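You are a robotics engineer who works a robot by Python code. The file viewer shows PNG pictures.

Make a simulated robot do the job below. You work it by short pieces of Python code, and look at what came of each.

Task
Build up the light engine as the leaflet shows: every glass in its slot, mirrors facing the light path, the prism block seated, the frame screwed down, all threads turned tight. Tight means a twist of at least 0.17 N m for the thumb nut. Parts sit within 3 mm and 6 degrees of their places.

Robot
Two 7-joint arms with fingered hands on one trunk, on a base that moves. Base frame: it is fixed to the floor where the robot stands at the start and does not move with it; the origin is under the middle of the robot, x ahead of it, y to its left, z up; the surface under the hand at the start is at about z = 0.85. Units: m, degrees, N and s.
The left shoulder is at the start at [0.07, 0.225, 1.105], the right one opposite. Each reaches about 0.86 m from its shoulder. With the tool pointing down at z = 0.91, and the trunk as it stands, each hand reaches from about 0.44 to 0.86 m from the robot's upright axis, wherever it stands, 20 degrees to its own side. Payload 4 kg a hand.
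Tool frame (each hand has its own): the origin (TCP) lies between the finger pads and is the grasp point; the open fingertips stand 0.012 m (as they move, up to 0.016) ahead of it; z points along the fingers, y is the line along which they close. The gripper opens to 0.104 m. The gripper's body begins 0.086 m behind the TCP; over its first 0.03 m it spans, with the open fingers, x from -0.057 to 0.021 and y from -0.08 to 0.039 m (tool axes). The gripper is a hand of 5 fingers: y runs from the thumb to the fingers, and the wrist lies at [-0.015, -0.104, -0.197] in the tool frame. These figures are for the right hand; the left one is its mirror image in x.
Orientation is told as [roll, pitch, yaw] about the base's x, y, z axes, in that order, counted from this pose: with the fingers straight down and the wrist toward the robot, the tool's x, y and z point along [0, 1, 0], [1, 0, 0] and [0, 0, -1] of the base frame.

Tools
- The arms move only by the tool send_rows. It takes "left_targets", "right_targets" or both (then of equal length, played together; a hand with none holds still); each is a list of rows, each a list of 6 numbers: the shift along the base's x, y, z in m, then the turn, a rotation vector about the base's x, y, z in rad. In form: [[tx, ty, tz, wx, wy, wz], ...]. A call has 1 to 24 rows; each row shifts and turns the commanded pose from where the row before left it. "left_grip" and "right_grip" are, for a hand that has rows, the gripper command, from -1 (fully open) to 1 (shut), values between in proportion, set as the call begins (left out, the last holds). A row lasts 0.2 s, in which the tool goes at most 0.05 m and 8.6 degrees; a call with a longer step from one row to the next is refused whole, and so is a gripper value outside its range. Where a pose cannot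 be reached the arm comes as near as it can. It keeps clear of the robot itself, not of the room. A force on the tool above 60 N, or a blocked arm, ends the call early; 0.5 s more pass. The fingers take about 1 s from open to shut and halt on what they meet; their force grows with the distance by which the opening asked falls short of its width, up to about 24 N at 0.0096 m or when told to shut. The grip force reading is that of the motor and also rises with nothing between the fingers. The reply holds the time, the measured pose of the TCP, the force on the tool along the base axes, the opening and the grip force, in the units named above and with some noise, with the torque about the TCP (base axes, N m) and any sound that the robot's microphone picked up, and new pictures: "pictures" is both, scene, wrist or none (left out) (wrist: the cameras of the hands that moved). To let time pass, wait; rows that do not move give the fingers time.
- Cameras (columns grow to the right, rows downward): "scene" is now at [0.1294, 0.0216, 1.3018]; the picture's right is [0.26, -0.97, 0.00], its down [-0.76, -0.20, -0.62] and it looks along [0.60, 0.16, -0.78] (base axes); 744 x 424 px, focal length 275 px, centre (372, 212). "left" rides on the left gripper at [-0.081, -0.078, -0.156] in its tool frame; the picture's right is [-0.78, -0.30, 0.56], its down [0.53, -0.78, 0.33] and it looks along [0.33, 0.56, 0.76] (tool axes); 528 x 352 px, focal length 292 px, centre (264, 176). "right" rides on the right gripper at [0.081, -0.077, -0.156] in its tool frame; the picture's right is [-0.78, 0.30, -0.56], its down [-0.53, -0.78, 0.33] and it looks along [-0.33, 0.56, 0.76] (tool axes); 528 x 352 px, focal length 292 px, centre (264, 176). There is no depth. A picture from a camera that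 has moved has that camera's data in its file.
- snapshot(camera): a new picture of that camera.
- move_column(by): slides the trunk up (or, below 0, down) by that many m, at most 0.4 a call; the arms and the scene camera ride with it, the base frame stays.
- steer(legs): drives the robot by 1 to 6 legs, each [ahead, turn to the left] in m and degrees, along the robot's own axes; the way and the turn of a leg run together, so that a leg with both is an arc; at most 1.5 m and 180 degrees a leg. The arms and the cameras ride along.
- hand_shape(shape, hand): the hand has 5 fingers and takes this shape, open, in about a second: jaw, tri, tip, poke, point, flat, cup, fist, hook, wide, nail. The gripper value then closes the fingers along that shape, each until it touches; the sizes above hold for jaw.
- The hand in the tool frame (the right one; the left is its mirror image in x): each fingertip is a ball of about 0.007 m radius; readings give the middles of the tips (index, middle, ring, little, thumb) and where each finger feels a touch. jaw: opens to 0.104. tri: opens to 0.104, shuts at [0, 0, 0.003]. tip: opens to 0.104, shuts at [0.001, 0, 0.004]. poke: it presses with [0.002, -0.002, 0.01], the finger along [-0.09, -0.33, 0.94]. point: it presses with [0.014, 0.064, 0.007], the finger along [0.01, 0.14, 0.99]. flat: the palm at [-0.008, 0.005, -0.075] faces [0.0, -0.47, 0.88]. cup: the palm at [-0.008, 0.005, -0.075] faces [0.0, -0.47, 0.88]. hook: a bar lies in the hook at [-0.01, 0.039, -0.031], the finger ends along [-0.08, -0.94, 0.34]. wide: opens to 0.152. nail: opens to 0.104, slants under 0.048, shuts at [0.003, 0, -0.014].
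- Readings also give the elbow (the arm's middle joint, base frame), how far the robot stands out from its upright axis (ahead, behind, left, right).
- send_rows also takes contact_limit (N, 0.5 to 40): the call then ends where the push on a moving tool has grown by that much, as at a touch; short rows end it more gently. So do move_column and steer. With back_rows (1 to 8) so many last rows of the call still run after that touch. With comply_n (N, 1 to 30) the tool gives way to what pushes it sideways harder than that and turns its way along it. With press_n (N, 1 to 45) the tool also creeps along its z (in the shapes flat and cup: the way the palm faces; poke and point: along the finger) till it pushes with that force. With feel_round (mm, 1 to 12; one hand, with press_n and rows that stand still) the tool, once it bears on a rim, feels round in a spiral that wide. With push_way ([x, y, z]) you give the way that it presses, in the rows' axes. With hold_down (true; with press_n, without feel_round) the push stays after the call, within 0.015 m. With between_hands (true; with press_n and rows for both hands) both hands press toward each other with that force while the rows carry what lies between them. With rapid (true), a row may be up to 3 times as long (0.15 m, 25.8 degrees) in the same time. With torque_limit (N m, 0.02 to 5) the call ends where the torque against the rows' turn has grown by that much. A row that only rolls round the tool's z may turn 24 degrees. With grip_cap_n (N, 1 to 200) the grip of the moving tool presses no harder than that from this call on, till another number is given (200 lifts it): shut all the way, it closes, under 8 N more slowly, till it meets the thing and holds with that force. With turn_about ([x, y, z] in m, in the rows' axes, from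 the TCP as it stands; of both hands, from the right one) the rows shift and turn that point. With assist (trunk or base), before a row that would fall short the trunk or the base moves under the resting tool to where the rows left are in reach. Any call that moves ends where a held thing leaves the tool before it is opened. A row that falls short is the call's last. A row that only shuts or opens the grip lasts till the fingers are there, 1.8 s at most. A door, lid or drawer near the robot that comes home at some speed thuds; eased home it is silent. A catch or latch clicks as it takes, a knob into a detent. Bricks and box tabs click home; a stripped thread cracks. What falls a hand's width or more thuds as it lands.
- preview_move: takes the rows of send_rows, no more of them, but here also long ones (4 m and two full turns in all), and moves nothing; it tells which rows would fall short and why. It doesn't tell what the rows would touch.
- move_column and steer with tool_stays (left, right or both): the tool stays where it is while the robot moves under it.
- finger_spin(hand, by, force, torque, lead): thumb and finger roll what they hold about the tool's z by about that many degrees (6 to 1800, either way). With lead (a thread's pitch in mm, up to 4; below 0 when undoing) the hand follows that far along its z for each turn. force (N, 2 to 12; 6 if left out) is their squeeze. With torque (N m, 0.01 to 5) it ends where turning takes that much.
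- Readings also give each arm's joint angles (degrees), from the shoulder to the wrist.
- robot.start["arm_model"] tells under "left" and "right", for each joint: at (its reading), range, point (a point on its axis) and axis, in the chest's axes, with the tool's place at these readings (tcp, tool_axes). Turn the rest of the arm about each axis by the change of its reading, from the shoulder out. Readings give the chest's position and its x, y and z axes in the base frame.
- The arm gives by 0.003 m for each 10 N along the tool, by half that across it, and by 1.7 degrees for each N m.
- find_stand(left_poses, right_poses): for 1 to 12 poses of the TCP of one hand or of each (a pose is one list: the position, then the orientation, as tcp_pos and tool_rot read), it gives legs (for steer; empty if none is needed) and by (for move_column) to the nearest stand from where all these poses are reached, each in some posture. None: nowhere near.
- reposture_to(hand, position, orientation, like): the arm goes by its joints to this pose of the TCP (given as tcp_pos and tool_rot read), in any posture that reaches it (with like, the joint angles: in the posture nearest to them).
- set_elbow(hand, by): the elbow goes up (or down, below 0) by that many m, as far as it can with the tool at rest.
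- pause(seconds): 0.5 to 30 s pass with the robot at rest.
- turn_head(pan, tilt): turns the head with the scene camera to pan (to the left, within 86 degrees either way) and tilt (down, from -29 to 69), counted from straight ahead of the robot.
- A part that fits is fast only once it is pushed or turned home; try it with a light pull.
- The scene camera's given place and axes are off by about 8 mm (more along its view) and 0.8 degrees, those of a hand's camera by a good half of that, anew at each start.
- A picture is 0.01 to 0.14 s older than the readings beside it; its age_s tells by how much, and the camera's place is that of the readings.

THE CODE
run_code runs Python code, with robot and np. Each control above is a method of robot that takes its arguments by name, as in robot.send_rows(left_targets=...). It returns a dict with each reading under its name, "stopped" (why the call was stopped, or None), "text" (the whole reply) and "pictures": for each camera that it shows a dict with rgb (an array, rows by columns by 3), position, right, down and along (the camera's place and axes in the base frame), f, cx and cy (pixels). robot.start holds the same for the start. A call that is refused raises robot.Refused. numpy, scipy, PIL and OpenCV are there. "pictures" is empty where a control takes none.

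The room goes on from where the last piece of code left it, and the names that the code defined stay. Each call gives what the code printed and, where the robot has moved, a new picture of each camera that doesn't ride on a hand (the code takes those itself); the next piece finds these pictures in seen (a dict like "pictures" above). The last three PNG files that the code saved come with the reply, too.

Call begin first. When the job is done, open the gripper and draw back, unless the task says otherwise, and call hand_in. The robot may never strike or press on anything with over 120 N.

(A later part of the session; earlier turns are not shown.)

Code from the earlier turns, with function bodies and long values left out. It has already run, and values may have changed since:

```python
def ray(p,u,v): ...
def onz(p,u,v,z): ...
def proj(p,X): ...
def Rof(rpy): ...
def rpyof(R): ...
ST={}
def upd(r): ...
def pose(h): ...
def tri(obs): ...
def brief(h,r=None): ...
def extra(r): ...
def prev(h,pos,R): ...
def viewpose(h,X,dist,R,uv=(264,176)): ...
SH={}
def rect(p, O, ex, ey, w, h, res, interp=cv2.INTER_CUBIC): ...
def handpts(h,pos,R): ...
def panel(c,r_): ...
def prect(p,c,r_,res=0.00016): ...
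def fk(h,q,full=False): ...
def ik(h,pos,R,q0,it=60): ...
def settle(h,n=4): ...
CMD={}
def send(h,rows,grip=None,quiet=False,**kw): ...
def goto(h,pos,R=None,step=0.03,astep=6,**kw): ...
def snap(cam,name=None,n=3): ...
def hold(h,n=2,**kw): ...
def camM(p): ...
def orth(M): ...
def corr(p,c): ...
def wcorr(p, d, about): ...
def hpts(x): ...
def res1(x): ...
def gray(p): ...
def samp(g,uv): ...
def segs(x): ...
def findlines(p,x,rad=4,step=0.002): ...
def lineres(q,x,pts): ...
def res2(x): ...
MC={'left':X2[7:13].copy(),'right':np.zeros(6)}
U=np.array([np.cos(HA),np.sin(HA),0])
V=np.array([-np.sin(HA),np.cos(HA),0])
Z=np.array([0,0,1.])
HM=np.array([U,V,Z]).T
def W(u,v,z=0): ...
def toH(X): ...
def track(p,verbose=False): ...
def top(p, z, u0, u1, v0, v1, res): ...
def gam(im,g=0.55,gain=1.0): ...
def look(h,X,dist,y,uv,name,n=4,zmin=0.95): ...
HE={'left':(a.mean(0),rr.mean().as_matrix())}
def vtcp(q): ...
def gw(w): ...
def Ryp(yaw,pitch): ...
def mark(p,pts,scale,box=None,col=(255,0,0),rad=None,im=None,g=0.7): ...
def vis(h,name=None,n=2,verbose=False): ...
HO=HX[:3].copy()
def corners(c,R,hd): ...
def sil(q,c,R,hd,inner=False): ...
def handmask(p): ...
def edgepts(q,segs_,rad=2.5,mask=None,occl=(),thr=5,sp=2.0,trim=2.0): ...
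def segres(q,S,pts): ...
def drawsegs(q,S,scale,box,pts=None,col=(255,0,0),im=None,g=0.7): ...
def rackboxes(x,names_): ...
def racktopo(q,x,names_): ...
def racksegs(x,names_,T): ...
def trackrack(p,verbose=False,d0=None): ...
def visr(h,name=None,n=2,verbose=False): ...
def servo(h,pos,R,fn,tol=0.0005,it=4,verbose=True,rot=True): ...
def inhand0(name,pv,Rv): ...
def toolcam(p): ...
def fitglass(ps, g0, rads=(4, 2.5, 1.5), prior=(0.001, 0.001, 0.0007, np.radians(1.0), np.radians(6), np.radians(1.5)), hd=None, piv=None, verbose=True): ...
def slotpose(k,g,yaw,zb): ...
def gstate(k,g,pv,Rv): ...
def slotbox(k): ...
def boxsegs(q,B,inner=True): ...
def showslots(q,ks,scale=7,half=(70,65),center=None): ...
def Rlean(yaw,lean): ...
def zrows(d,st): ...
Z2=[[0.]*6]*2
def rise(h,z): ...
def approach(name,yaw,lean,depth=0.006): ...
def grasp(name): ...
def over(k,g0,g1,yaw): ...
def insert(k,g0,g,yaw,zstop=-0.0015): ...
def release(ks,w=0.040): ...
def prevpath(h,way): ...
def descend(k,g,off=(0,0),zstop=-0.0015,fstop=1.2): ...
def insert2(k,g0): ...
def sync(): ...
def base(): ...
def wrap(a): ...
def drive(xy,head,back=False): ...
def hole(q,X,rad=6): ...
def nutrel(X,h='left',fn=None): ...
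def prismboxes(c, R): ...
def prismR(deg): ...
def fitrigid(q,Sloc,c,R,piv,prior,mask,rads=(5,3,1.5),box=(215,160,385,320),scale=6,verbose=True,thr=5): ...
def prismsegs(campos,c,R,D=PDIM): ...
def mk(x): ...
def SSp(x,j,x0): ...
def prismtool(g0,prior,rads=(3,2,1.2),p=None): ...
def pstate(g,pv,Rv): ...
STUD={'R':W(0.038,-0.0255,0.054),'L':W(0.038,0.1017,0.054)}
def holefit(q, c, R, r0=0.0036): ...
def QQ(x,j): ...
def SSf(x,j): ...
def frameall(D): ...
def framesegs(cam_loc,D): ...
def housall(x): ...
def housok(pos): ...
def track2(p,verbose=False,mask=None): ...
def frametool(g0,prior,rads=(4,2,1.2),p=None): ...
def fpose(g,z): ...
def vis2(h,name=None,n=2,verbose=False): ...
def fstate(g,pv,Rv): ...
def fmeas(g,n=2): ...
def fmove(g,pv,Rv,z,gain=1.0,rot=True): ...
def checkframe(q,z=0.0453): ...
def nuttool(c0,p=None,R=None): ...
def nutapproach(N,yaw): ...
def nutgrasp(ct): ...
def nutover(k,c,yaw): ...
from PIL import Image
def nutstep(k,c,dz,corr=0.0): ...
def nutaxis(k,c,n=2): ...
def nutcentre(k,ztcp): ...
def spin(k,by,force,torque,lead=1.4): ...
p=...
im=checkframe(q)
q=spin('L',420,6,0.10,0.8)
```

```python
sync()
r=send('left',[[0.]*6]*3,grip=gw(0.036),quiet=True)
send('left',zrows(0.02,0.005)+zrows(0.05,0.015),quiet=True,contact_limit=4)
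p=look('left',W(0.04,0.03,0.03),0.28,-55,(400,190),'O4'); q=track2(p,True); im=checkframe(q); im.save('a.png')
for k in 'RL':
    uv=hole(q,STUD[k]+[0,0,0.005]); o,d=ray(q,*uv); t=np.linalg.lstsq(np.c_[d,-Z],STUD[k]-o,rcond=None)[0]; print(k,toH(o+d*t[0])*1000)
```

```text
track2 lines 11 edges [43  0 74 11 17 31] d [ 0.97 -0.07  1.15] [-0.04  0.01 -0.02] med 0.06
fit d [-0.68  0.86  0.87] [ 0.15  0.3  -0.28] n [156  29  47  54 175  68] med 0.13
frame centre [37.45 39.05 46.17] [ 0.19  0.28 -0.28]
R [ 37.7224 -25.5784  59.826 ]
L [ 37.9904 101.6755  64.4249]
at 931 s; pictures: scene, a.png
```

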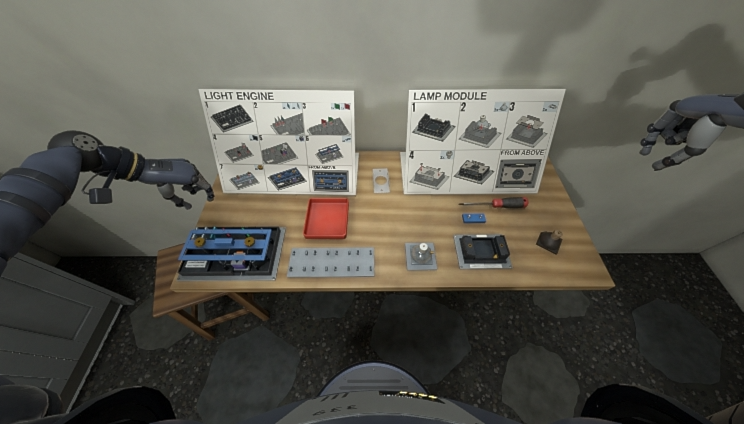

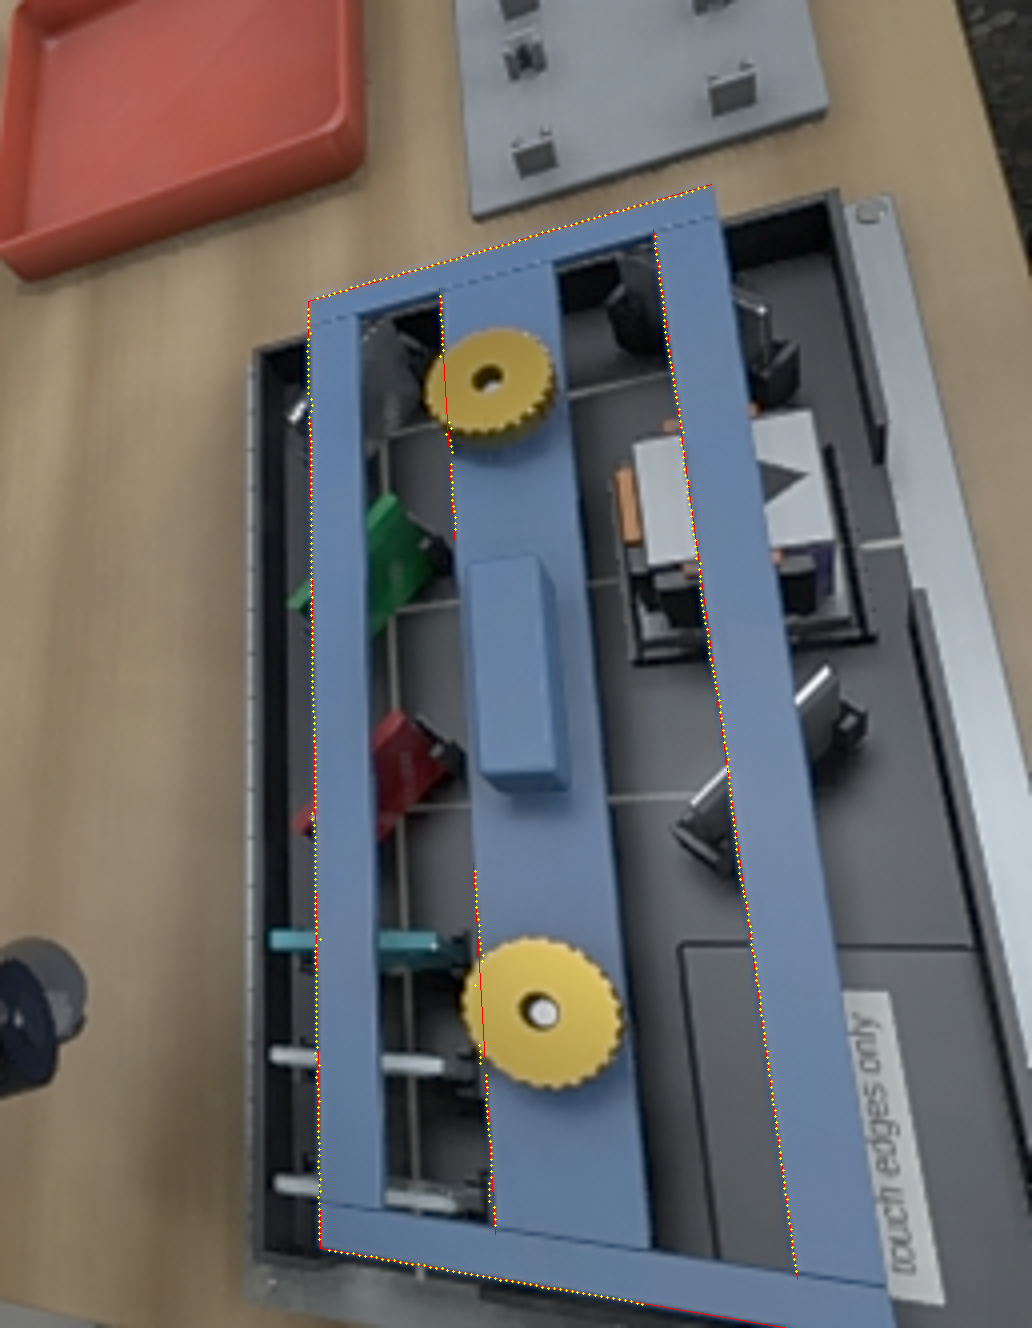

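```python
def nutdown(k,yaw,z=0.0575):
    Rn=Rof([0,0,yaw]); T=STUD[k]+[0,0,z-0.054]
    r=prevpath('left',[(T+[0,0,0.05],Rn),(T,Rn),(T,Rof([0,0,yaw-45]))]); assert 'every row' in r['text']
    goto('left',T+[0,0,0.05],Rn,step=0.02,grip=gw(0.036),quiet=True); goto('left',T+[0,0,0.016],Rn,step=0.008,quiet=True); hold('left')
    q,pv,Rv=vis2('left','NP',3,True); e=T-pv; print('e',(e*1000).round(1),'reading',(T-pose('left')[0]).round(4))
    r=send('left',[list(map(float,np.r_[e[:2],0,0,0,0]))]+zrows(T[2]-CMD['left'][0][2],0.004)+Z2,contact_limit=3,quiet=True); assert not r['stopped']
    for i in range(5):
        q,pv,Rv=vis2('left','NP',3,True); t,R=pose('left')
        ztop=HO[2]+0.059; zt=-(ztop-0.5*(pv[2]+t[2]))
        c,r_,im=nuttool(np.array([0,0,zt]),SH['NP']); print('nut in tool',(c*1000).round(2),'tcp',(toH(pv)*1000).round(1),(toH(t)*1000).round(1),ST['left_mean force'])
        e=Rv@np.r_[c[:2]-[0,0.0003],0]
        if np.hypot(*e[:2])<0.0006 or i==4: break
        send('left',[list(map(float,np.r_[0.8*e[:2],0,0,0,0]))]+Z2,quiet=True)
    return im
im=nutdown('L',-20); im.save('a.png')
```

```text
5 every row is in reach
left fingertips at the last pose, as now bent (base frame): [[0.391, 0.415, 0.913], [0.386, 0.444, 0.964], [0.401, 0.453, 0.973], [0.411, 0.459, 0.979], [0.37, 0.46, 0.914]]
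track2 lines 21 edges [83  0 12] d [0.38 0.22 1.07] [-0.01 -0.01 -0.09] med 0.08
e [  0.4  -0.3 -16.2] reading [ 0.0002 -0.0001 -0.0148]
track2 lines 20 edges [84  0 18] d [-0.4   0.99  0.55] [ 0.01 -0.   -0.09] med 0.09
nut in tool [-0.4  -0.16 -2.43] tcp [ 38.4 102.1  56.5] [ 38.1 101.6  56.7] [-0.08, 0.35, -0.27]
track2 lines 19 edges [86  0 21] d [ 0.29  1.47 -0.53] [ 0.03 -0.   -0.14] med 0.12
nut in tool [ 0.43  0.79 -2.08] tcp [ 37.3 101.9  56.6] [ 36.6 101.3  57.3] [0.1, 0.35, -0.27]
track2 lines 19 edges [85  0 18] d [ 0.24  1.41 -0.48] [ 0.03 -0.   -0.14] med 0.12
nut in tool [ 0.36  0.81 -2.11] tcp [ 37.3 102.   56.5] [ 36.7 101.4  57.3] [0.32, -0.42, 0.16]
track2 lines 20 edges [84  0 18] d [0.74 0.48 0.16] [ 0.02 -0.01 -0.13] med 0.12
nut in tool [-0.42 -0.48 -2.72] tcp [ 38.7 102.   56.3] [ 39.  101.2  56.3] [-0.03, -0.11, -0.11]
track2 lines 20 edges [86  0 20] d [0.93 0.59 0.86] [ 0.   -0.01 -0.08] med 0.09
nut in tool [-0.11  0.13 -2.02] tcp [ 37.7 101.9  57.3] [ 38.2 101.1  56.7] [-0.32, -0.28, -0.1]
at 939 s; pictures: scene, a.png
```

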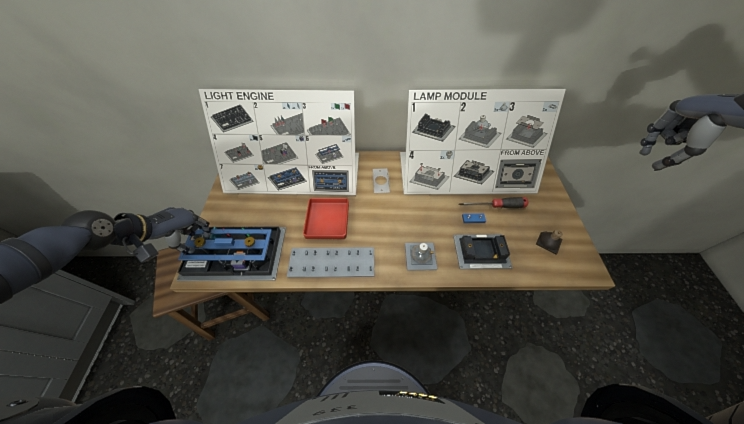

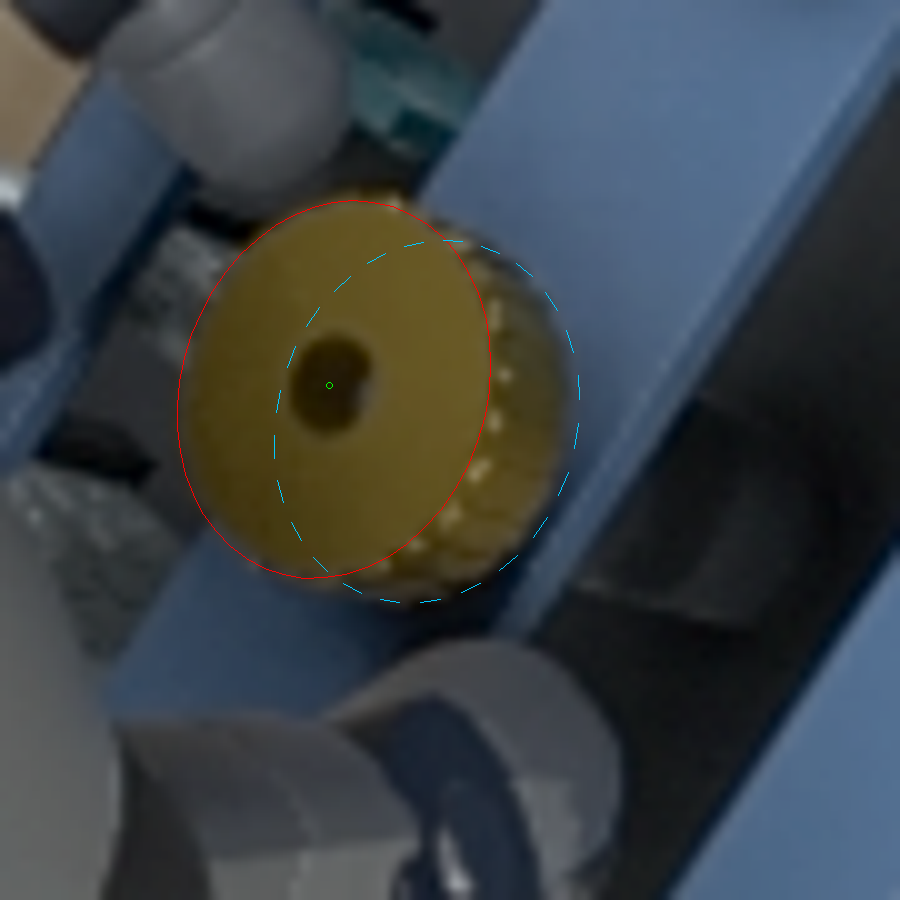

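```python
def tq(n=6):
    T=[];F=[]
    for i in range(n):
        r=upd(robot.send_rows(left_targets=[[0.]*6])); T.append(ST['left_wrist_torque']); F.append(ST['left_ft_force']); extra2(r)
    return np.mean(T,0),np.mean(F,0),np.std(T,0)[2]
def extra2(r):
    for ln in r['text'].split('\n'):
        if 'sound' in ln or 'heard' in ln or 'stopped' in ln or 'crack' in ln: print('   |',ln)
T0,F0,s=tq(10); print('base',T0,F0,s)
r=send('left',[[0.]*6]*8,grip=1,grip_cap_n=200,quiet=True); print(ST['left_grip_width'],ST['left_finger_force'],r.get('left_touch'),ST['left_mean force'],ST['left_fingertips'][0],ST['left_fingertips'][4])
T1,F1,s=tq(6); print('gripped',T1,F1,s)
for i in range(3):
    r=send('left',[[0,0,0,0,0,-np.radians(1.5)]]*2,quiet=True,torque_limit=0.25); extra2(r)
    T1,F1,s=tq(6); print(ST['left_tool_rot'],'T',T1.round(3),'F',F1.round(1),ST['left_grip_width'],ST['left_finger_force'],ST['left_touch'][0],ST['left_touch'][4])
    if T1[2]-T0[2]>0.2: break
c,r_,im=nuttool(np.array([0,0,-0.002])); im.save('a.png'); print(c*1000)
```

```text
base [-0.007 -0.001  0.004] [-0.13 -0.13  0.07] 0.011999999999999999
0.0192 23.9 [[-0.0006, 0.0127, 0.0031], None, None, None, [-0.0002, -0.0123, 0.0019]] [0.11, 0.3, -0.01] [0.0001, 0.0167, 0.0043] [-0.0003, -0.0158, 0.0019]
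gripped [-0.0067 -0.0267  0.0167] [-0.7     0.25   -0.0333] 0.004714045207910317
[0.1, 0.2, -23.0] T [0.007 0.002 0.082] F [-0.1 -0.1  0.3] 0.0191 23.7 [-0.0005, 0.0124, 0.0043] [-0.0004, -0.0118, 0.0023]
[0.3, 0.0, -26.0] T [ 0.005 -0.027  0.105] F [-0.4 -0.3  0. ] 0.0191 23.7 [-0.001, 0.0134, 0.0047] [-0.0008, -0.0117, 0.0019]
[0.1, 0.0, -29.0] T [-0.01  -0.015  0.127] F [-0.2 -0.4 -0.1] 0.0188 23.8 [-0.0008, 0.0136, 0.004] [-0.0004, -0.0117, 0.0024]
[-0.5652  0.5001 -2.    ]
at 954 s; pictures: scene, a.png
```

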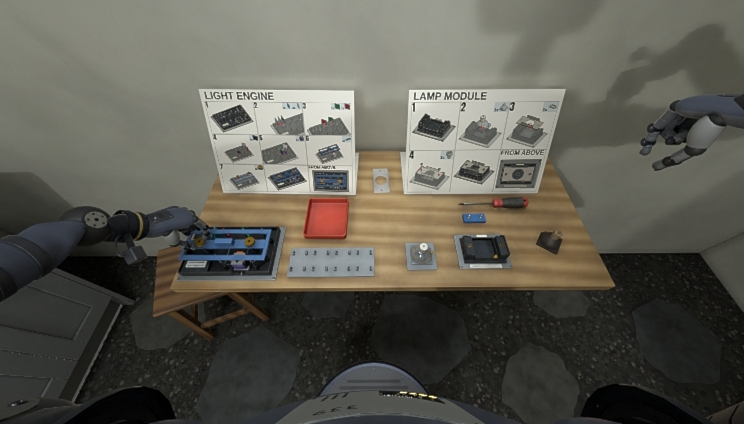

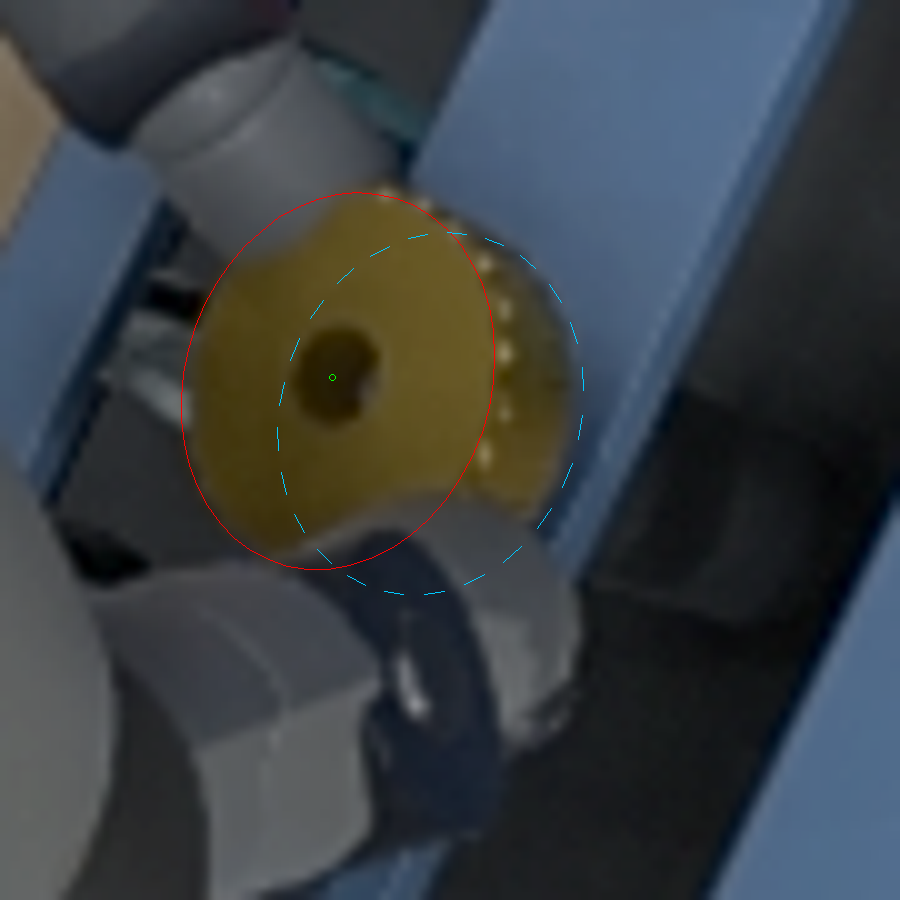

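```python
def twist(target,nmax=10,st=3.0):
    for i in range(nmax):
        r=send('left',[[0,0,0,0,0,-np.radians(st/2)]]*2,quiet=True,torque_limit=0.25); extra2(r)
        T1,F1,s=tq(5); print(ST['left_tool_rot'],'T',(T1-T0).round(3),'F',F1.round(1),ST['left_grip_width'],ST['left_finger_force'],ST['left_touch'][0],ST['left_touch'][4])
        if T1[2]-T0[2]>target or np.linalg.norm(F1)>5: break
twist(0.235,9)
c,r_,im=nuttool(np.array([0,0,-0.002])); im.save('a.png'); print(c*1000)
```

```text
[0.1, 0.0, -31.7] T [-0.007 -0.003  0.128] F [-0.9 -0.5 -0.5] 0.0188 23.5 [-0.0017, 0.0128, 0.0043] [0.0003, -0.0117, 0.0025]
[0.1, -0.1, -34.8] T [-0.003 -0.025  0.14 ] F [-1.  -1.  -0.4] 0.0188 23.8 [-0.0009, 0.0136, 0.0042] [-0.0003, -0.0109, 0.0017]
[0.2, -0.1, -37.8] T [-0.003  0.003  0.166] F [-1.1 -0.7 -0. ] 0.0188 23.5 [-0.0007, 0.013, 0.0041] [0.0, -0.0119, 0.0015]
[0.4, 0.2, -40.9] T [-0.007 -0.019  0.164] F [-0.7 -0.7 -0.1] 0.0188 24.2 [-0.0015, 0.013, 0.0033] [0.001, -0.0122, 0.0023]
[0.4, 0.1, -43.8] T [-0.015 -0.013  0.14 ] F [-0.9 -1.2 -0.4] 0.0188 24.3 [-0.0011, 0.0125, 0.0044] [0.0001, -0.0121, 0.0021]
[0.4, 0.1, -47.0] T [ 0.007 -0.039  0.172] F [-0.8 -0.5  0.5] 0.0188 23.7 [-0.0011, 0.0132, 0.0047] [0.0011, -0.0117, 0.0017]
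[0.6, 0.0, -50.0] T [-0.007 -0.005  0.156] F [-0.7 -1.1  0.1] 0.0188 23.4 [-0.0017, 0.0137, 0.0039] [0.0007, -0.0117, 0.0027]
[0.3, 0.0, -52.8] T [ 0.009 -0.005  0.192] F [-1.3 -2.  -0.4] 0.0183 23.9 [-0.0005, 0.0123, 0.0042] [0.0018, -0.0124, 0.0031]
[0.3, 0.0, -55.7] T [0.029 0.003 0.19 ] F [-0.9 -0.8  0.1] 0.0179 23.6 [-0.0002, 0.0128, 0.0046] [0.0015, -0.0119, 0.0028]
[-0.5215 -0.1479 -2.    ]
at 974 s; pictures: scene, a.png
```

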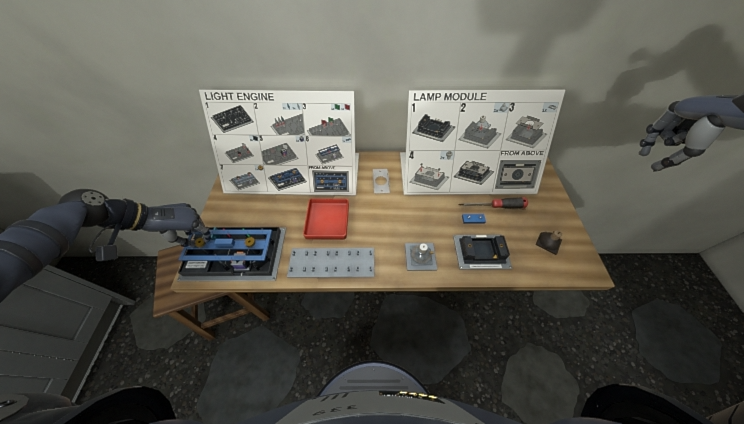

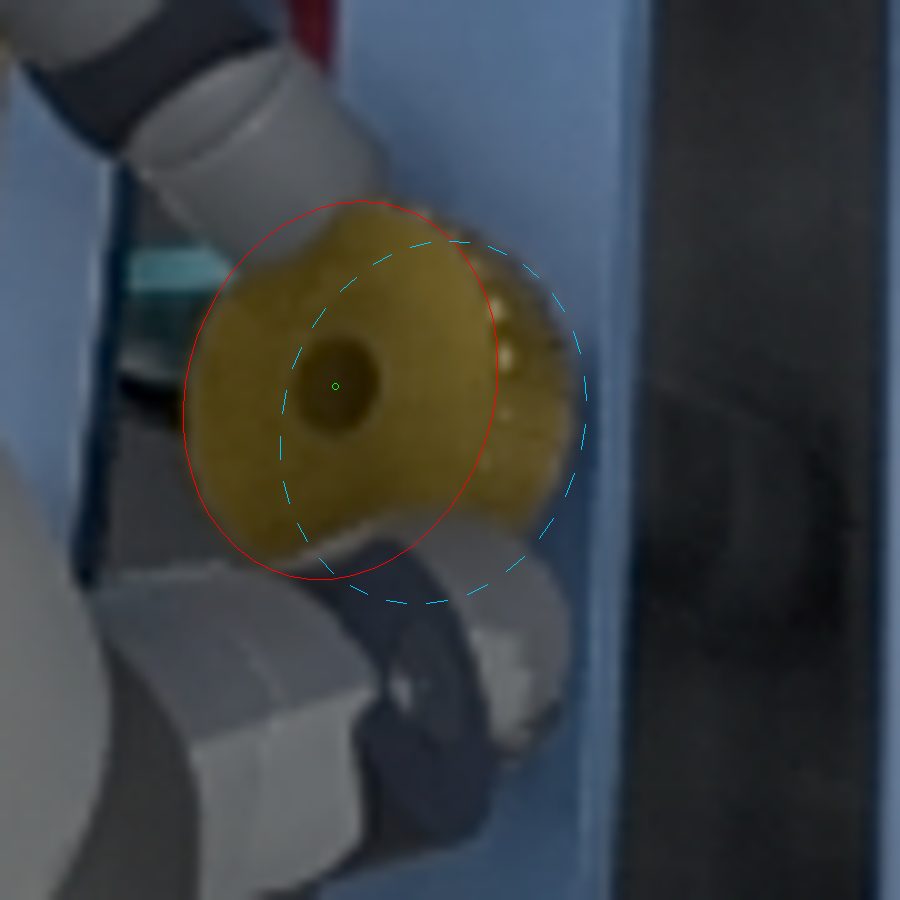

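```python
def regrip(k,yaw):
    send('left',[[0,0,0,0,0,np.radians(1.5)]]*2,quiet=True)   # ease off the wind-up
    send('left',[[0.]*6]*5,grip=gw(0.036),quiet=True)
    goto('left',CMD['left'][0],Rof([0,0,yaw]),astep=5,quiet=True); hold('left')
    for i in range(4):
        q,pv,Rv=vis2('left','NP',3); t,R=pose('left')
        zt=-(HO[2]+0.059-0.5*(pv[2]+t[2]))
        c,r_,im=nuttool(np.array([0,0,zt]),SH['NP']); print('nut in tool',(c*1000).round(2),'tcp',(toH(pv)*1000).round(1),(toH(t)*1000).round(1),ST['left_mean force'])
        e=Rv@np.r_[c[:2]-[0,0.0003],0]
        if np.hypot(*e[:2])<0.0007 or i==3: break
        send('left',[list(map(float,np.r_[0.7*e[:2],0,0,0,0]))]+Z2,quiet=True)
regrip('L',-20)
T0,F0,s=tq(12); print('base',T0,F0,s)
r=send('left',[[0.]*6]*8,grip=1,grip_cap_n=200,quiet=True); print(ST['left_grip_width'],ST['left_finger_force'],r.get('left_touch'),ST['left_mean force'])
twist(0.24,10)
c,r_,im=nuttool(np.array([0,0,-0.002])); im.save('a.png'); print(c*1000)
```

```text
nut in tool [-0.87  0.25 -1.77] tcp [ 38.1 102.7  57.1] [ 39.8 101.7  57.4] [0.04, 0.33, -0.13]
nut in tool [-0.93  0.26 -1.69] tcp [ 38.1 102.8  57.1] [ 39.8 101.8  57.5] [0.3, -0.21, 0.3]
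nut in tool [ 0.21 -0.01 -1.48] tcp [ 38.  101.6  57.5] [ 38.1 101.   57.6] [-0.29, 0.16, 0.14]
base [ 0.0008 -0.0042  0.0025] [ 0.      0.0417 -0.1   ] 0.020463381929681126
0.0197 23.6 [[0.0006, 0.0126, 0.003], None, None, None, [-0.0001, -0.0106, 0.003]] [-0.6, 0.33, -0.05]
[0.0, 0.0, -23.0] T [-0.003 -0.016  0.078] F [-0.9  0.5  0.1] 0.0196 24.2 [-0.0015, 0.0131, 0.0032] [-0.0002, -0.0107, 0.0034]
[0.1, -0.1, -26.0] T [-0.013 -0.002  0.166] F [-1.3 -0.1 -0. ] 0.0197 24.5 [-0.0017, 0.013, 0.0034] [0.0001, -0.0105, 0.0027]
[-0.2, 0.0, -29.4] T [-0.033 -0.002  0.096] F [-4.2 -3.2  0. ] 0.0192 24.2 [0.0016, 0.0123, 0.0027] [0.0026, -0.012, 0.0031]
[ 3.5406  0.5579 -2.    ]
at 994 s; pictures: scene, a.png
```

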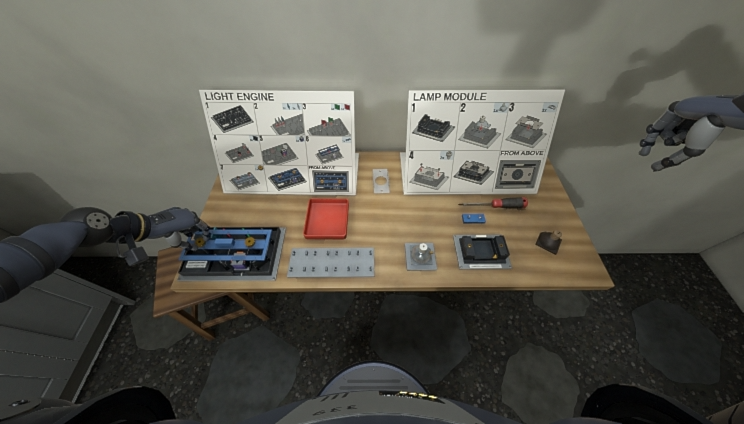

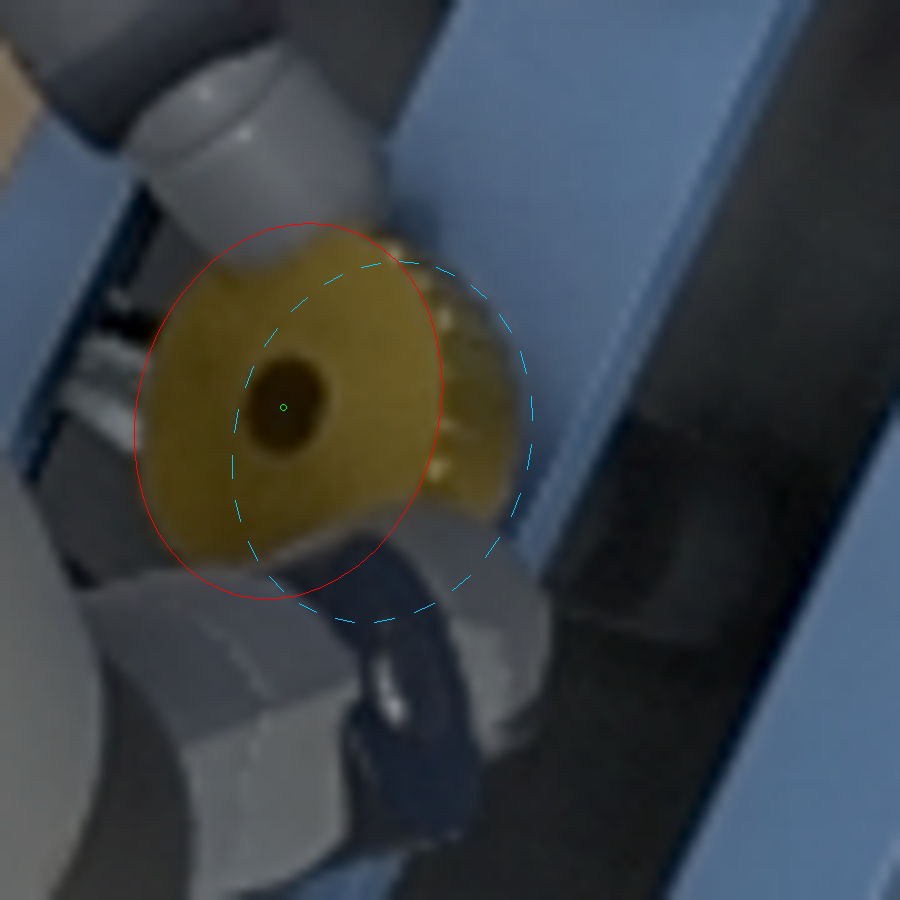

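```python
send('left',[[0.]*6]*5,grip=gw(0.038),quiet=True)
send('left',zrows(0.02,0.005)+zrows(0.06,0.015),quiet=True,contact_limit=4)
r=upd(robot.hand_shape(shape='tri',hand='left')); extra(r)
for w in (0.045,0.036,0.028,0.022,0.018):
    send('left',[[0.]*6]*4,grip=gw(w),quiet=True); print(w,ST['left_grip_width'],(np.array(ST['left_fingertips'])*1000).round(1).tolist())
```

```text
0.045 0.0445 [[-9.2, 28.7, 4.2], [8.6, 29.1, 3.9], [24.7, -6.7, -54.8], [36.6, -7.6, -62.2], [0.0, -30.0, 3.0]]
0.036 0.0362 [[-8.1, 25.6, 3.6], [8.9, 25.2, 3.4], [25.7, -6.7, -56.1], [36.6, -7.6, -62.2], [-0.1, -24.6, 3.3]]
0.028 0.0275 [[-9.8, 20.5, 4.3], [8.6, 21.0, 3.7], [25.7, -6.7, -56.1], [36.6, -7.6, -62.2], [0.2, -21.9, 3.1]]
0.022 0.0229 [[-9.1, 18.5, 3.7], [8.8, 18.2, 4.2], [25.7, -6.7, -56.1], [35.7, -7.2, -62.1], [-0.4, -19.1, 2.7]]
0.018 0.0177 [[-9.5, 15.8, 3.0], [9.5, 16.4, 4.4], [24.8, -6.8, -55.5], [35.7, -7.2, -62.1], [0.0, -16.4, 3.1]]
at 1009 s; pictures: scene
```

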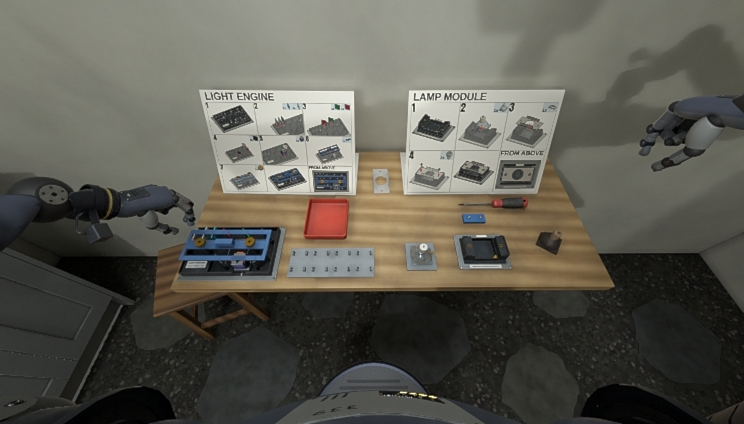

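```python
im=nutdown('L',-20,0.0585); im.save('a.png')
T0,F0,s=tq(12); print('base',T0,F0,s)
r=send('left',[[0.]*6]*8,grip=1,grip_cap_n=200,quiet=True); print(ST['left_grip_width'],ST['left_finger_force'],r.get('left_touch'),ST['left_mean force'],ST['left_fingertips'])
c,r_,im=nuttool(np.array([0,0,-0.001])); im.save('b.png'); print(c*1000)
```

```text
4 every row is in reach
left fingertips at the last pose, as now bent (base frame): [[0.38, 0.419, 0.914], [0.396, 0.426, 0.914], [0.401, 0.454, 0.973], [0.41, 0.459, 0.98], [0.374, 0.452, 0.915]]
track2 lines 21 edges [82  1 16] d [-0.69  0.24  0.47] [ 0.01  0.   -0.12] med 0.12
e [  0.2  -0.9 -15.2] reading [ 0.0002 -0.0001 -0.0158]
track2 lines 19 edges [84  1 20] d [-0.32  0.35  0.22] [-0.    0.   -0.06] med 0.1
nut in tool [-0.84  0.42 -1.33] tcp [ 37.9 102.7  57.9] [ 37.8 101.7  57.5] [-0.37, 0.12, 0.04]
track2 lines 19 edges [86  2 20] d [ 1.14 -0.7   0.29] [ 0.01 -0.01 -0.13] med 0.13
nut in tool [ 0.57  0.68 -1.09] tcp [ 37.  101.6  57.8] [ 38.3 100.8  58. ] [-0.05, 0.49, 0.28]
track2 lines 20 edges [83  1 19] d [-0.99  1.16 -0.18] [ 0.02  0.   -0.14] med 0.14
nut in tool [-0.29 -0.77 -1.81] tcp [ 38.5 101.6  57.5] [ 38.7 100.6  56.9] [-0.1, -0.04, 0.2]
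track2 lines 19 edges [85  1 17] d [0.38 1.67 0.41] [ 0.01 -0.   -0.14] med 0.13
nut in tool [ 0.79  0.74 -0.6 ] tcp [ 37.1 101.4  58.2] [ 37.3 101.2  58.6] [0.09, -0.46, 0.18]
track2 lines 20 edges [84  1 14] d [ 0.73 -1.72 -0.17] [ 0.01 -0.01 -0.14] med 0.14
nut in tool [ 0.03 -0.32 -0.09] tcp [ 38.  101.5  59.2] [ 39.  101.2  58.6] [-0.02, 0.01, 0.3]
base [ 0.0125 -0.0042 -0.0125] [-0.1667 -0.1417  0.125 ] 0.024537386440559094
0.014 24.1 [[-0.007, 0.0099, 0.0042], [0.0052, 0.0111, 0.0075], None, None, [-0.0007, -0.0123, 0.0024]] [0.12, -0.02, 0.64] [[-0.0094, 0.0142, 0.0037], [0.0081, 0.0139, 0.0045], [0.0256, -0.0053, -0.065], [0.0371, -0.0047, -0.0695], [-0.0007, -0.0163, 0.003]]
[-1.0787 -0.1857 -1.    ]
at 1023 s; pictures: scene, a.png, b.png
```

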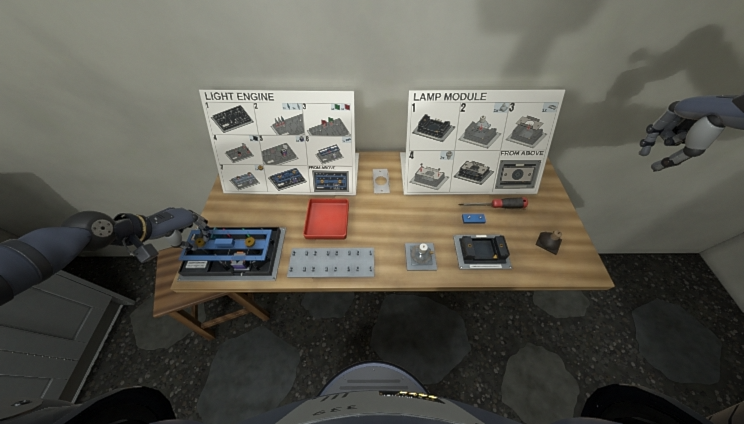

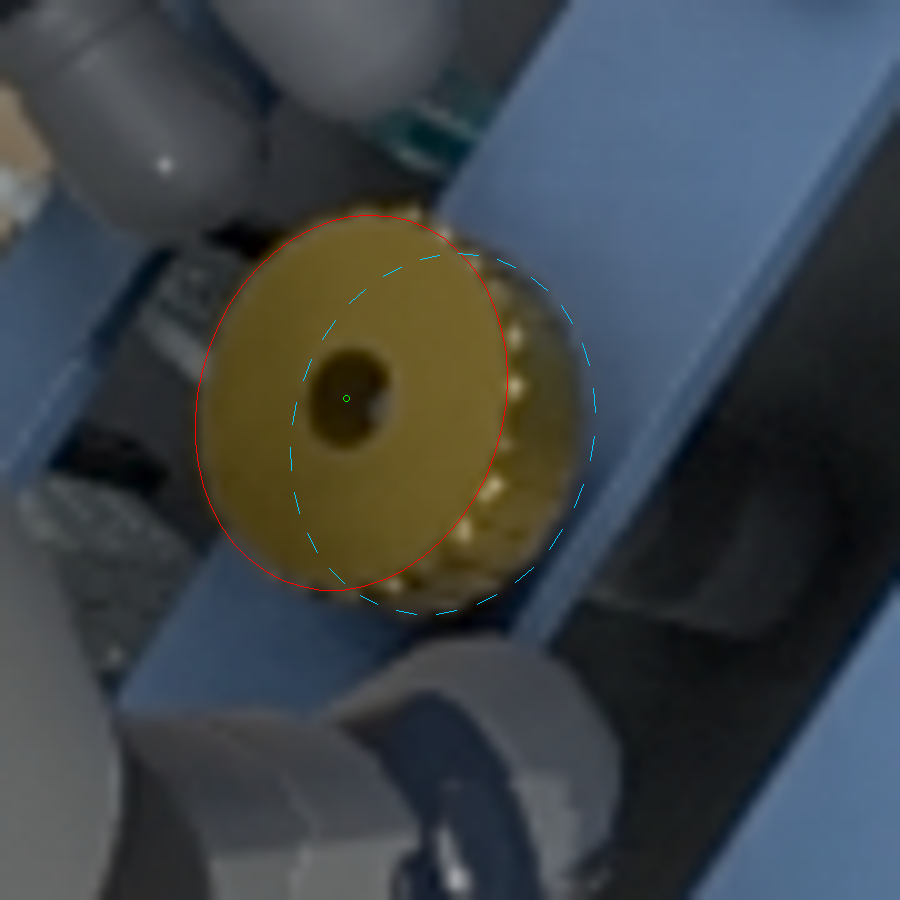

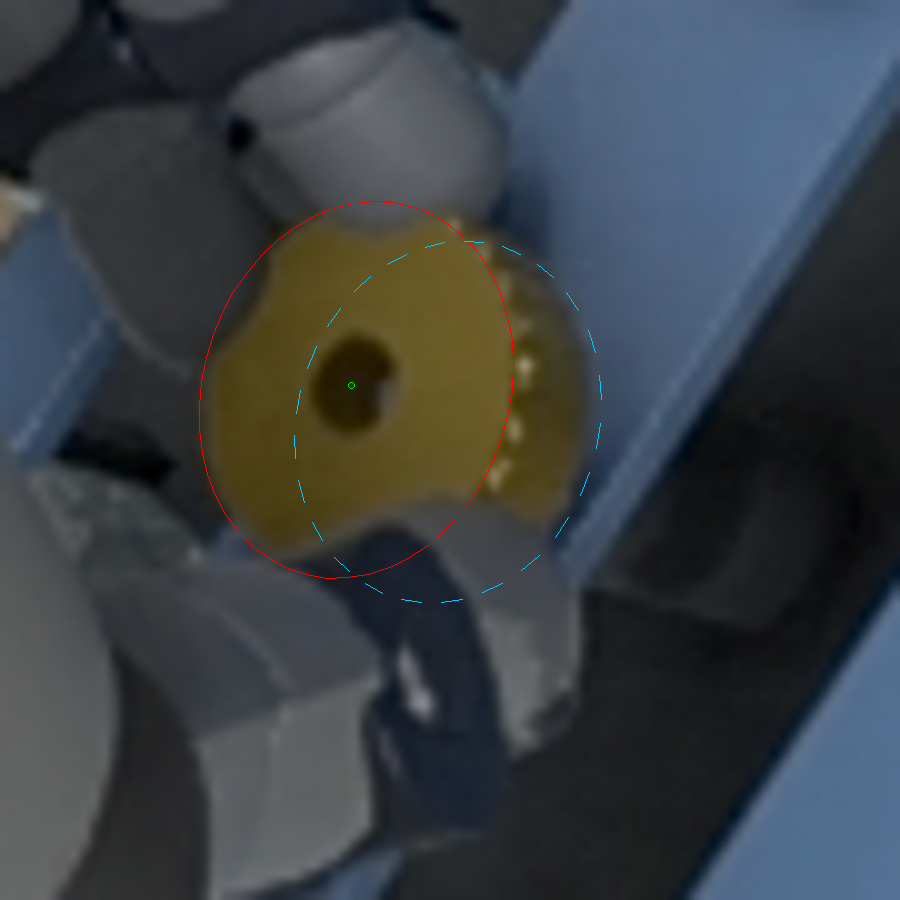

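```python
T0=np.zeros(3)
def twist(target,nmax=10,st=3.0):
    for i in range(nmax):
        r=send('left',[[0,0,0,0,0,-np.radians(st/2)]]*2,quiet=True,torque_limit=0.25); extra2(r)
        T1,F1,s=tq(5); print(ST['left_tool_rot'],'T',(T1-T0).round(3),'F',F1.round(1),ST['left_grip_width'],ST['left_finger_force'],[None if t is None else (np.array(t)*1000).round().tolist() for t in (ST['left_touch'][0],ST['left_touch'][1],ST['left_touch'][4])])
        if T1[2]-T0[2]>target or np.linalg.norm(F1)>5: break
twist(0.24,12)
c,r_,im=nuttool(np.array([0,0,-0.001])); im.save('a.png'); print(c*1000)
```

```text
[0.5, -0.2, -23.1] T [ 0.072 -0.068  0.116] F [0.2 2.9 0.9] 0.0137 23.9 [[-7.0, 10.0, 5.0], [5.0, 11.0, 8.0], [-0.0, -12.0, 3.0]]
[0.2, -0.2, -25.8] T [ 0.038 -0.108  0.192] F [1.2 2.1 0.6] 0.0137 23.9 [[-7.0, 10.0, 4.0], [5.0, 11.0, 8.0], [0.0, -11.0, 3.0]]
[0.3, 0.0, -28.9] T [ 0.03  -0.076  0.21 ] F [-0.7  1.4  0.9] 0.0128 24.0 [[-8.0, 10.0, 3.0], [4.0, 11.0, 7.0], [0.0, -12.0, 4.0]]
[0.4, 0.0, -31.9] T [ 0.024 -0.052  0.17 ] F [-0.9  1.1  0.6] 0.0138 23.8 [[-7.0, 9.0, 4.0], [6.0, 11.0, 4.0], [0.0, -12.0, 3.0]]
[0.4, -0.1, -34.7] T [-0.002 -0.01   0.204] F [ 0.3  0.2 -0. ] 0.0139 24.3 [[-7.0, 10.0, 4.0], [6.0, 11.0, 5.0], [-0.0, -11.0, 3.0]]
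[0.1, 0.3, -37.8] T [ 0.01  -0.036  0.2  ] F [-0.4 -0.3  0.2] 0.0136 23.9 [[-7.0, 11.0, 5.0], [6.0, 12.0, 4.0], [-0.0, -12.0, 3.0]]
[0.3, -0.4, -41.2] T [-0.036 -0.054  0.002] F [ 9.9 -6.6  1.5] 0.0034 24.2 [[0.0, 5.0, 3.0], None, [8.0, 5.0, 2.0]]
Traceback (most recent call last):
  File "code127", line 8, in <module>
    c,r_,im=nuttool(np.array([0,0,-0.001])); im.save('a.png'); print(c*1000)
            ~~~~~~~^^^^^^^^^^^^^^^^^^^^^^^^
  File "code98", line 7, in nuttool
    c,r_=holefit(q,c,np.eye(3) if R is None else R,0.003)
         ~~~~~~~^^^^^^^^^^^^^^^^^^^^^^^^^^^^^^^^^^^^^^^^^
  File "code90", line 27, in holefit
    pts=np.array(pts); s=least_squares(lambda x:(np.hypot(*(pts-x[:2]).T)-x[2])/0.0002,[0,0,r0],x_scale=0.001,loss='soft_l1')
                         ~~~~~~~~~~~~~^^^^^^^^^^^^^^^^^^^^^^^^^^^^^^^^^^^^^^^^^^^^^^^^^^^^^^^^^^^^^^^^^^^^^^^^^^^^^^^^^^^^^^^
  File "code90", line 27, in <lambda>
    pts=np.array(pts); s=least_squares(lambda x:(np.hypot(*(pts-x[:2]).T)-x[2])/0.0002,[0,0,r0],x_scale=0.001,loss='soft_l1')
                                                            ~~~^~~~~~
ValueError: operands could not be broadcast together with shapes (0,) (2,)
at 1040 s; pictures: scene
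```

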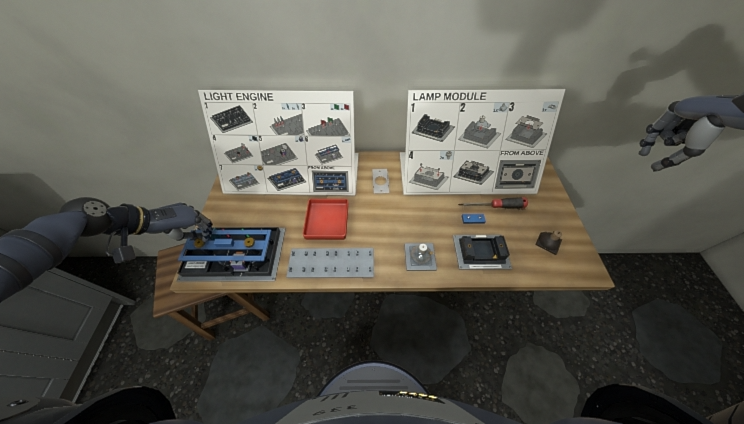

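```python
p=snap('left'); Image.fromarray(p['rgb'].astype(np.uint8)).crop((180,130,380,330)).resize((900,900),Image.LANCZOS).save('a.png')
print(ST['left_fingertips'],ST['left_tcp_pos'],CMD['left'][0])
r=send('left',[[0.]*6]*6,grip=gw(0.04),quiet=True); print(r.get('left_touch'),ST['left_mean force'],ST['left_fingertips'],ST['left_tcp_pos']); extra(r)
p=snap('left'); Image.fromarray(p['rgb'].astype(np.uint8)).resize((1056,704),Image.LANCZOS).save('b.png')
```

```text
[[-0.0019, 0.0073, 0.0036], [0.0092, 0.0096, 0.0047], [0.0246, -0.0037, -0.0664], [0.0373, -0.0047, -0.0717], [0.0091, 0.0061, -0.0051]] [0.3871, 0.4302, 0.9196] [0.3815 0.4358 0.9185]
   ! off the commanded pose by [ 0.0057 -0.0095  0.0006]
[None, None, None, None, [0.002, -0.0232, 0.0032]] [1.62, -0.86, 1.0] [[-0.0078, 0.0266, 0.0043], [0.0081, 0.0269, 0.0039], [0.0256, -0.0073, -0.0547], [0.0367, -0.0077, -0.0623], [-0.0004, -0.0283, 0.0032]] [0.3872, 0.4263, 0.9191]
   | left_mean force: [1.62, -0.86, 1.0]
   | left_touch: [-, -, -, -, [0.002, -0.0232, 0.0032]]
   | right_mean force: [0.11, 0.13, -0.01]
   | left joints allow a turn about the tool's z of: [130.0, -20.0]
at 1045 s; pictures: scene, a.png, b.png
```

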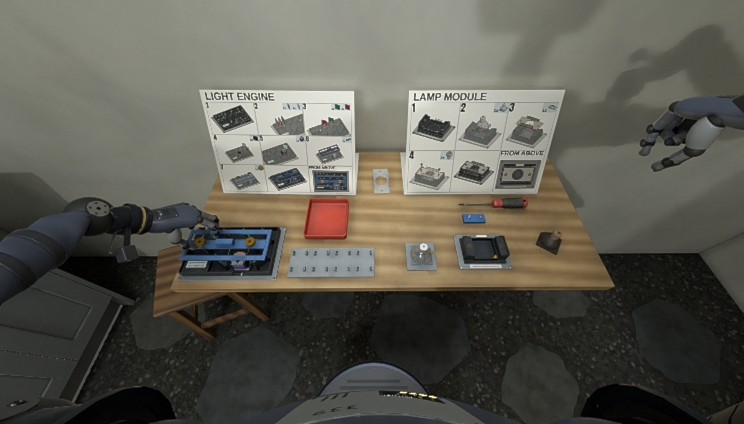

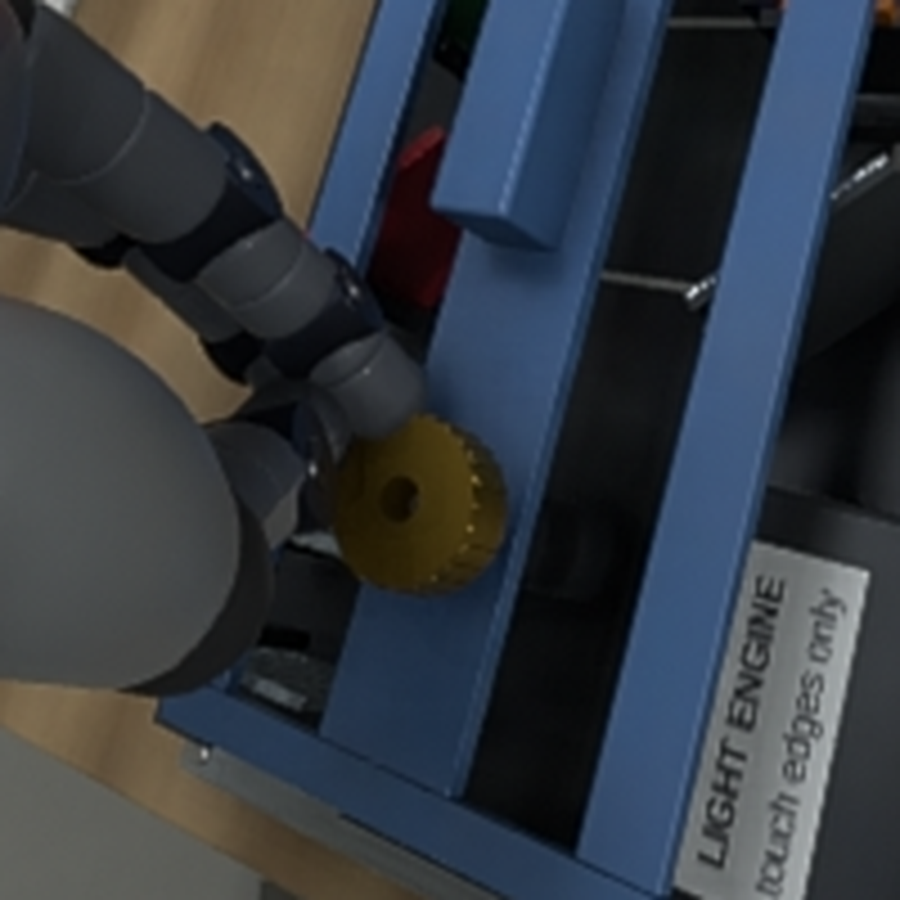

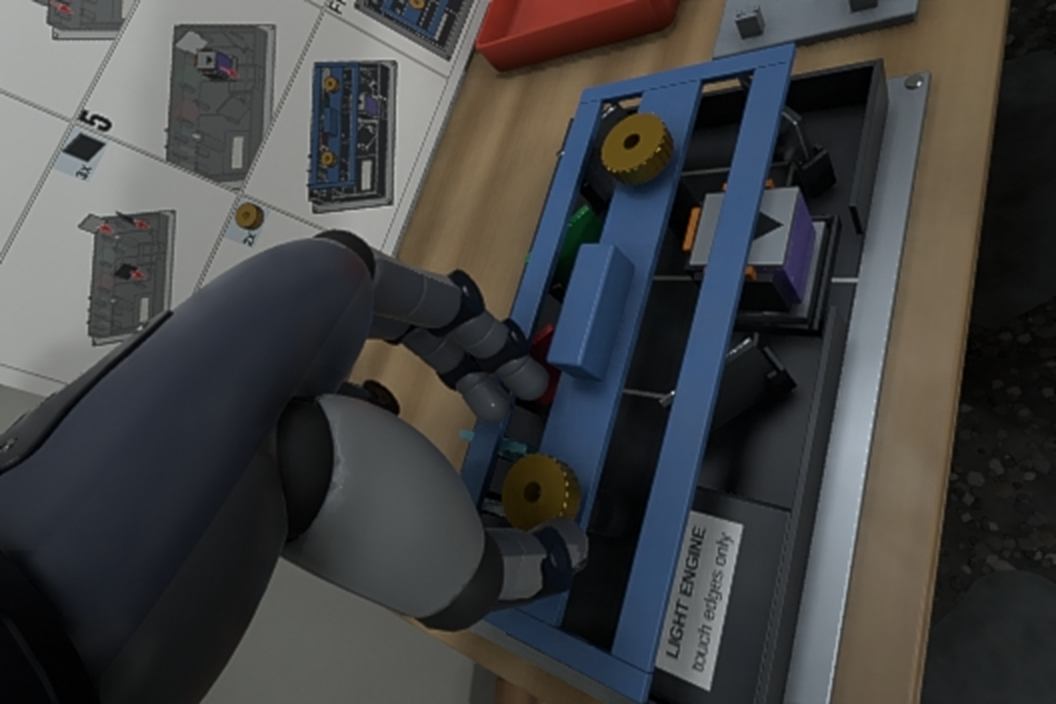

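```python
sync()
t,R=pose('left'); e=STUD['L']-t
send('left',[list(map(float,np.r_[e[:2]/2,0,0,0,0]))]*2,quiet=True); hold('left'); print(ST['left_mean force'])
send('left',zrows(0.02,0.005)+zrows(0.03,0.015),quiet=True,contact_limit=4)
im=nutdown('R',-15,0.0582); im.save('a.png')
def knurl(k,name=None):
    q,pv,Rv=vis2('left','NP',4); t,R=pose('left')
    uv=hole(q,STUD[k]+[0,0,0.005]); c=onz(q,*uv,HO[2]+0.059); c,r_=holefit(q,c,HM,0.003)
    a=np.linspace(0,2*np.pi,720,endpoint=False); g=q['rgb'].astype(float)[...,:2].mean(2)
    from scipy.ndimage import map_coordinates, gaussian_filter1d
    out=[]
    for rr,dz in [(x,0) for x in np.linspace(0.0105,0.012,8)]+[(0.012,-x) for x in np.linspace(0.0003,0.010,24)]:
        X=c+rr*(np.cos(a)[:,None]*U+np.sin(a)[:,None]*V)+[0,0,dz]; uv=np.array([proj(q,x) for x in X])
        out.append(map_coordinates(g,[uv[:,1],uv[:,0]],order=3))
    return np.array(out)
K0=knurl('R'); Image.fromarray(np.clip(K0*255/np.percentile(K0,99.5),0,255).astype(np.uint8)).resize((1440,256)).save('b.png')
```

```text
! off the commanded pose by [-0.0038  0.0104 -0.0004]
[0.91, -1.16, 0.08]
5 every row is in reach
left fingertips at the last pose, as now bent (base frame): [[0.404, 0.283, 0.913], [0.417, 0.291, 0.913], [0.415, 0.328, 0.973], [0.425, 0.335, 0.98], [0.383, 0.334, 0.915]]
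track2 lines 14 edges [62 42  2 54] d [-1.3   1.53  0.7 ] [ 0.03  0.02 -0.01] med 0.07
e [  2.2   0.4 -16.2] reading [ 0.0013  0.0012 -0.016 ]
track2 lines 13 edges [66 43  2 57] d [-0.04  1.2  -0.23] [ 0.01  0.   -0.05] med 0.08
nut in tool [-1.85 -0.39 -2.04] tcp [ 39.  -24.4  57.4] [ 39.1 -24.4  56.6] [0.12, 0.03, -0.3]
track2 lines 12 edges [66 43  1 57] d [-0.45  1.02 -0.84] [ 0.01  0.   -0.04] med 0.07
nut in tool [-0.08  0.7  -1.12] tcp [ 37.8 -25.4  57.5] [ 38.1 -27.8  58.3] [-0.11, 0.49, 0.56]
at 1057 s; pictures: scene, a.png, b.png
```

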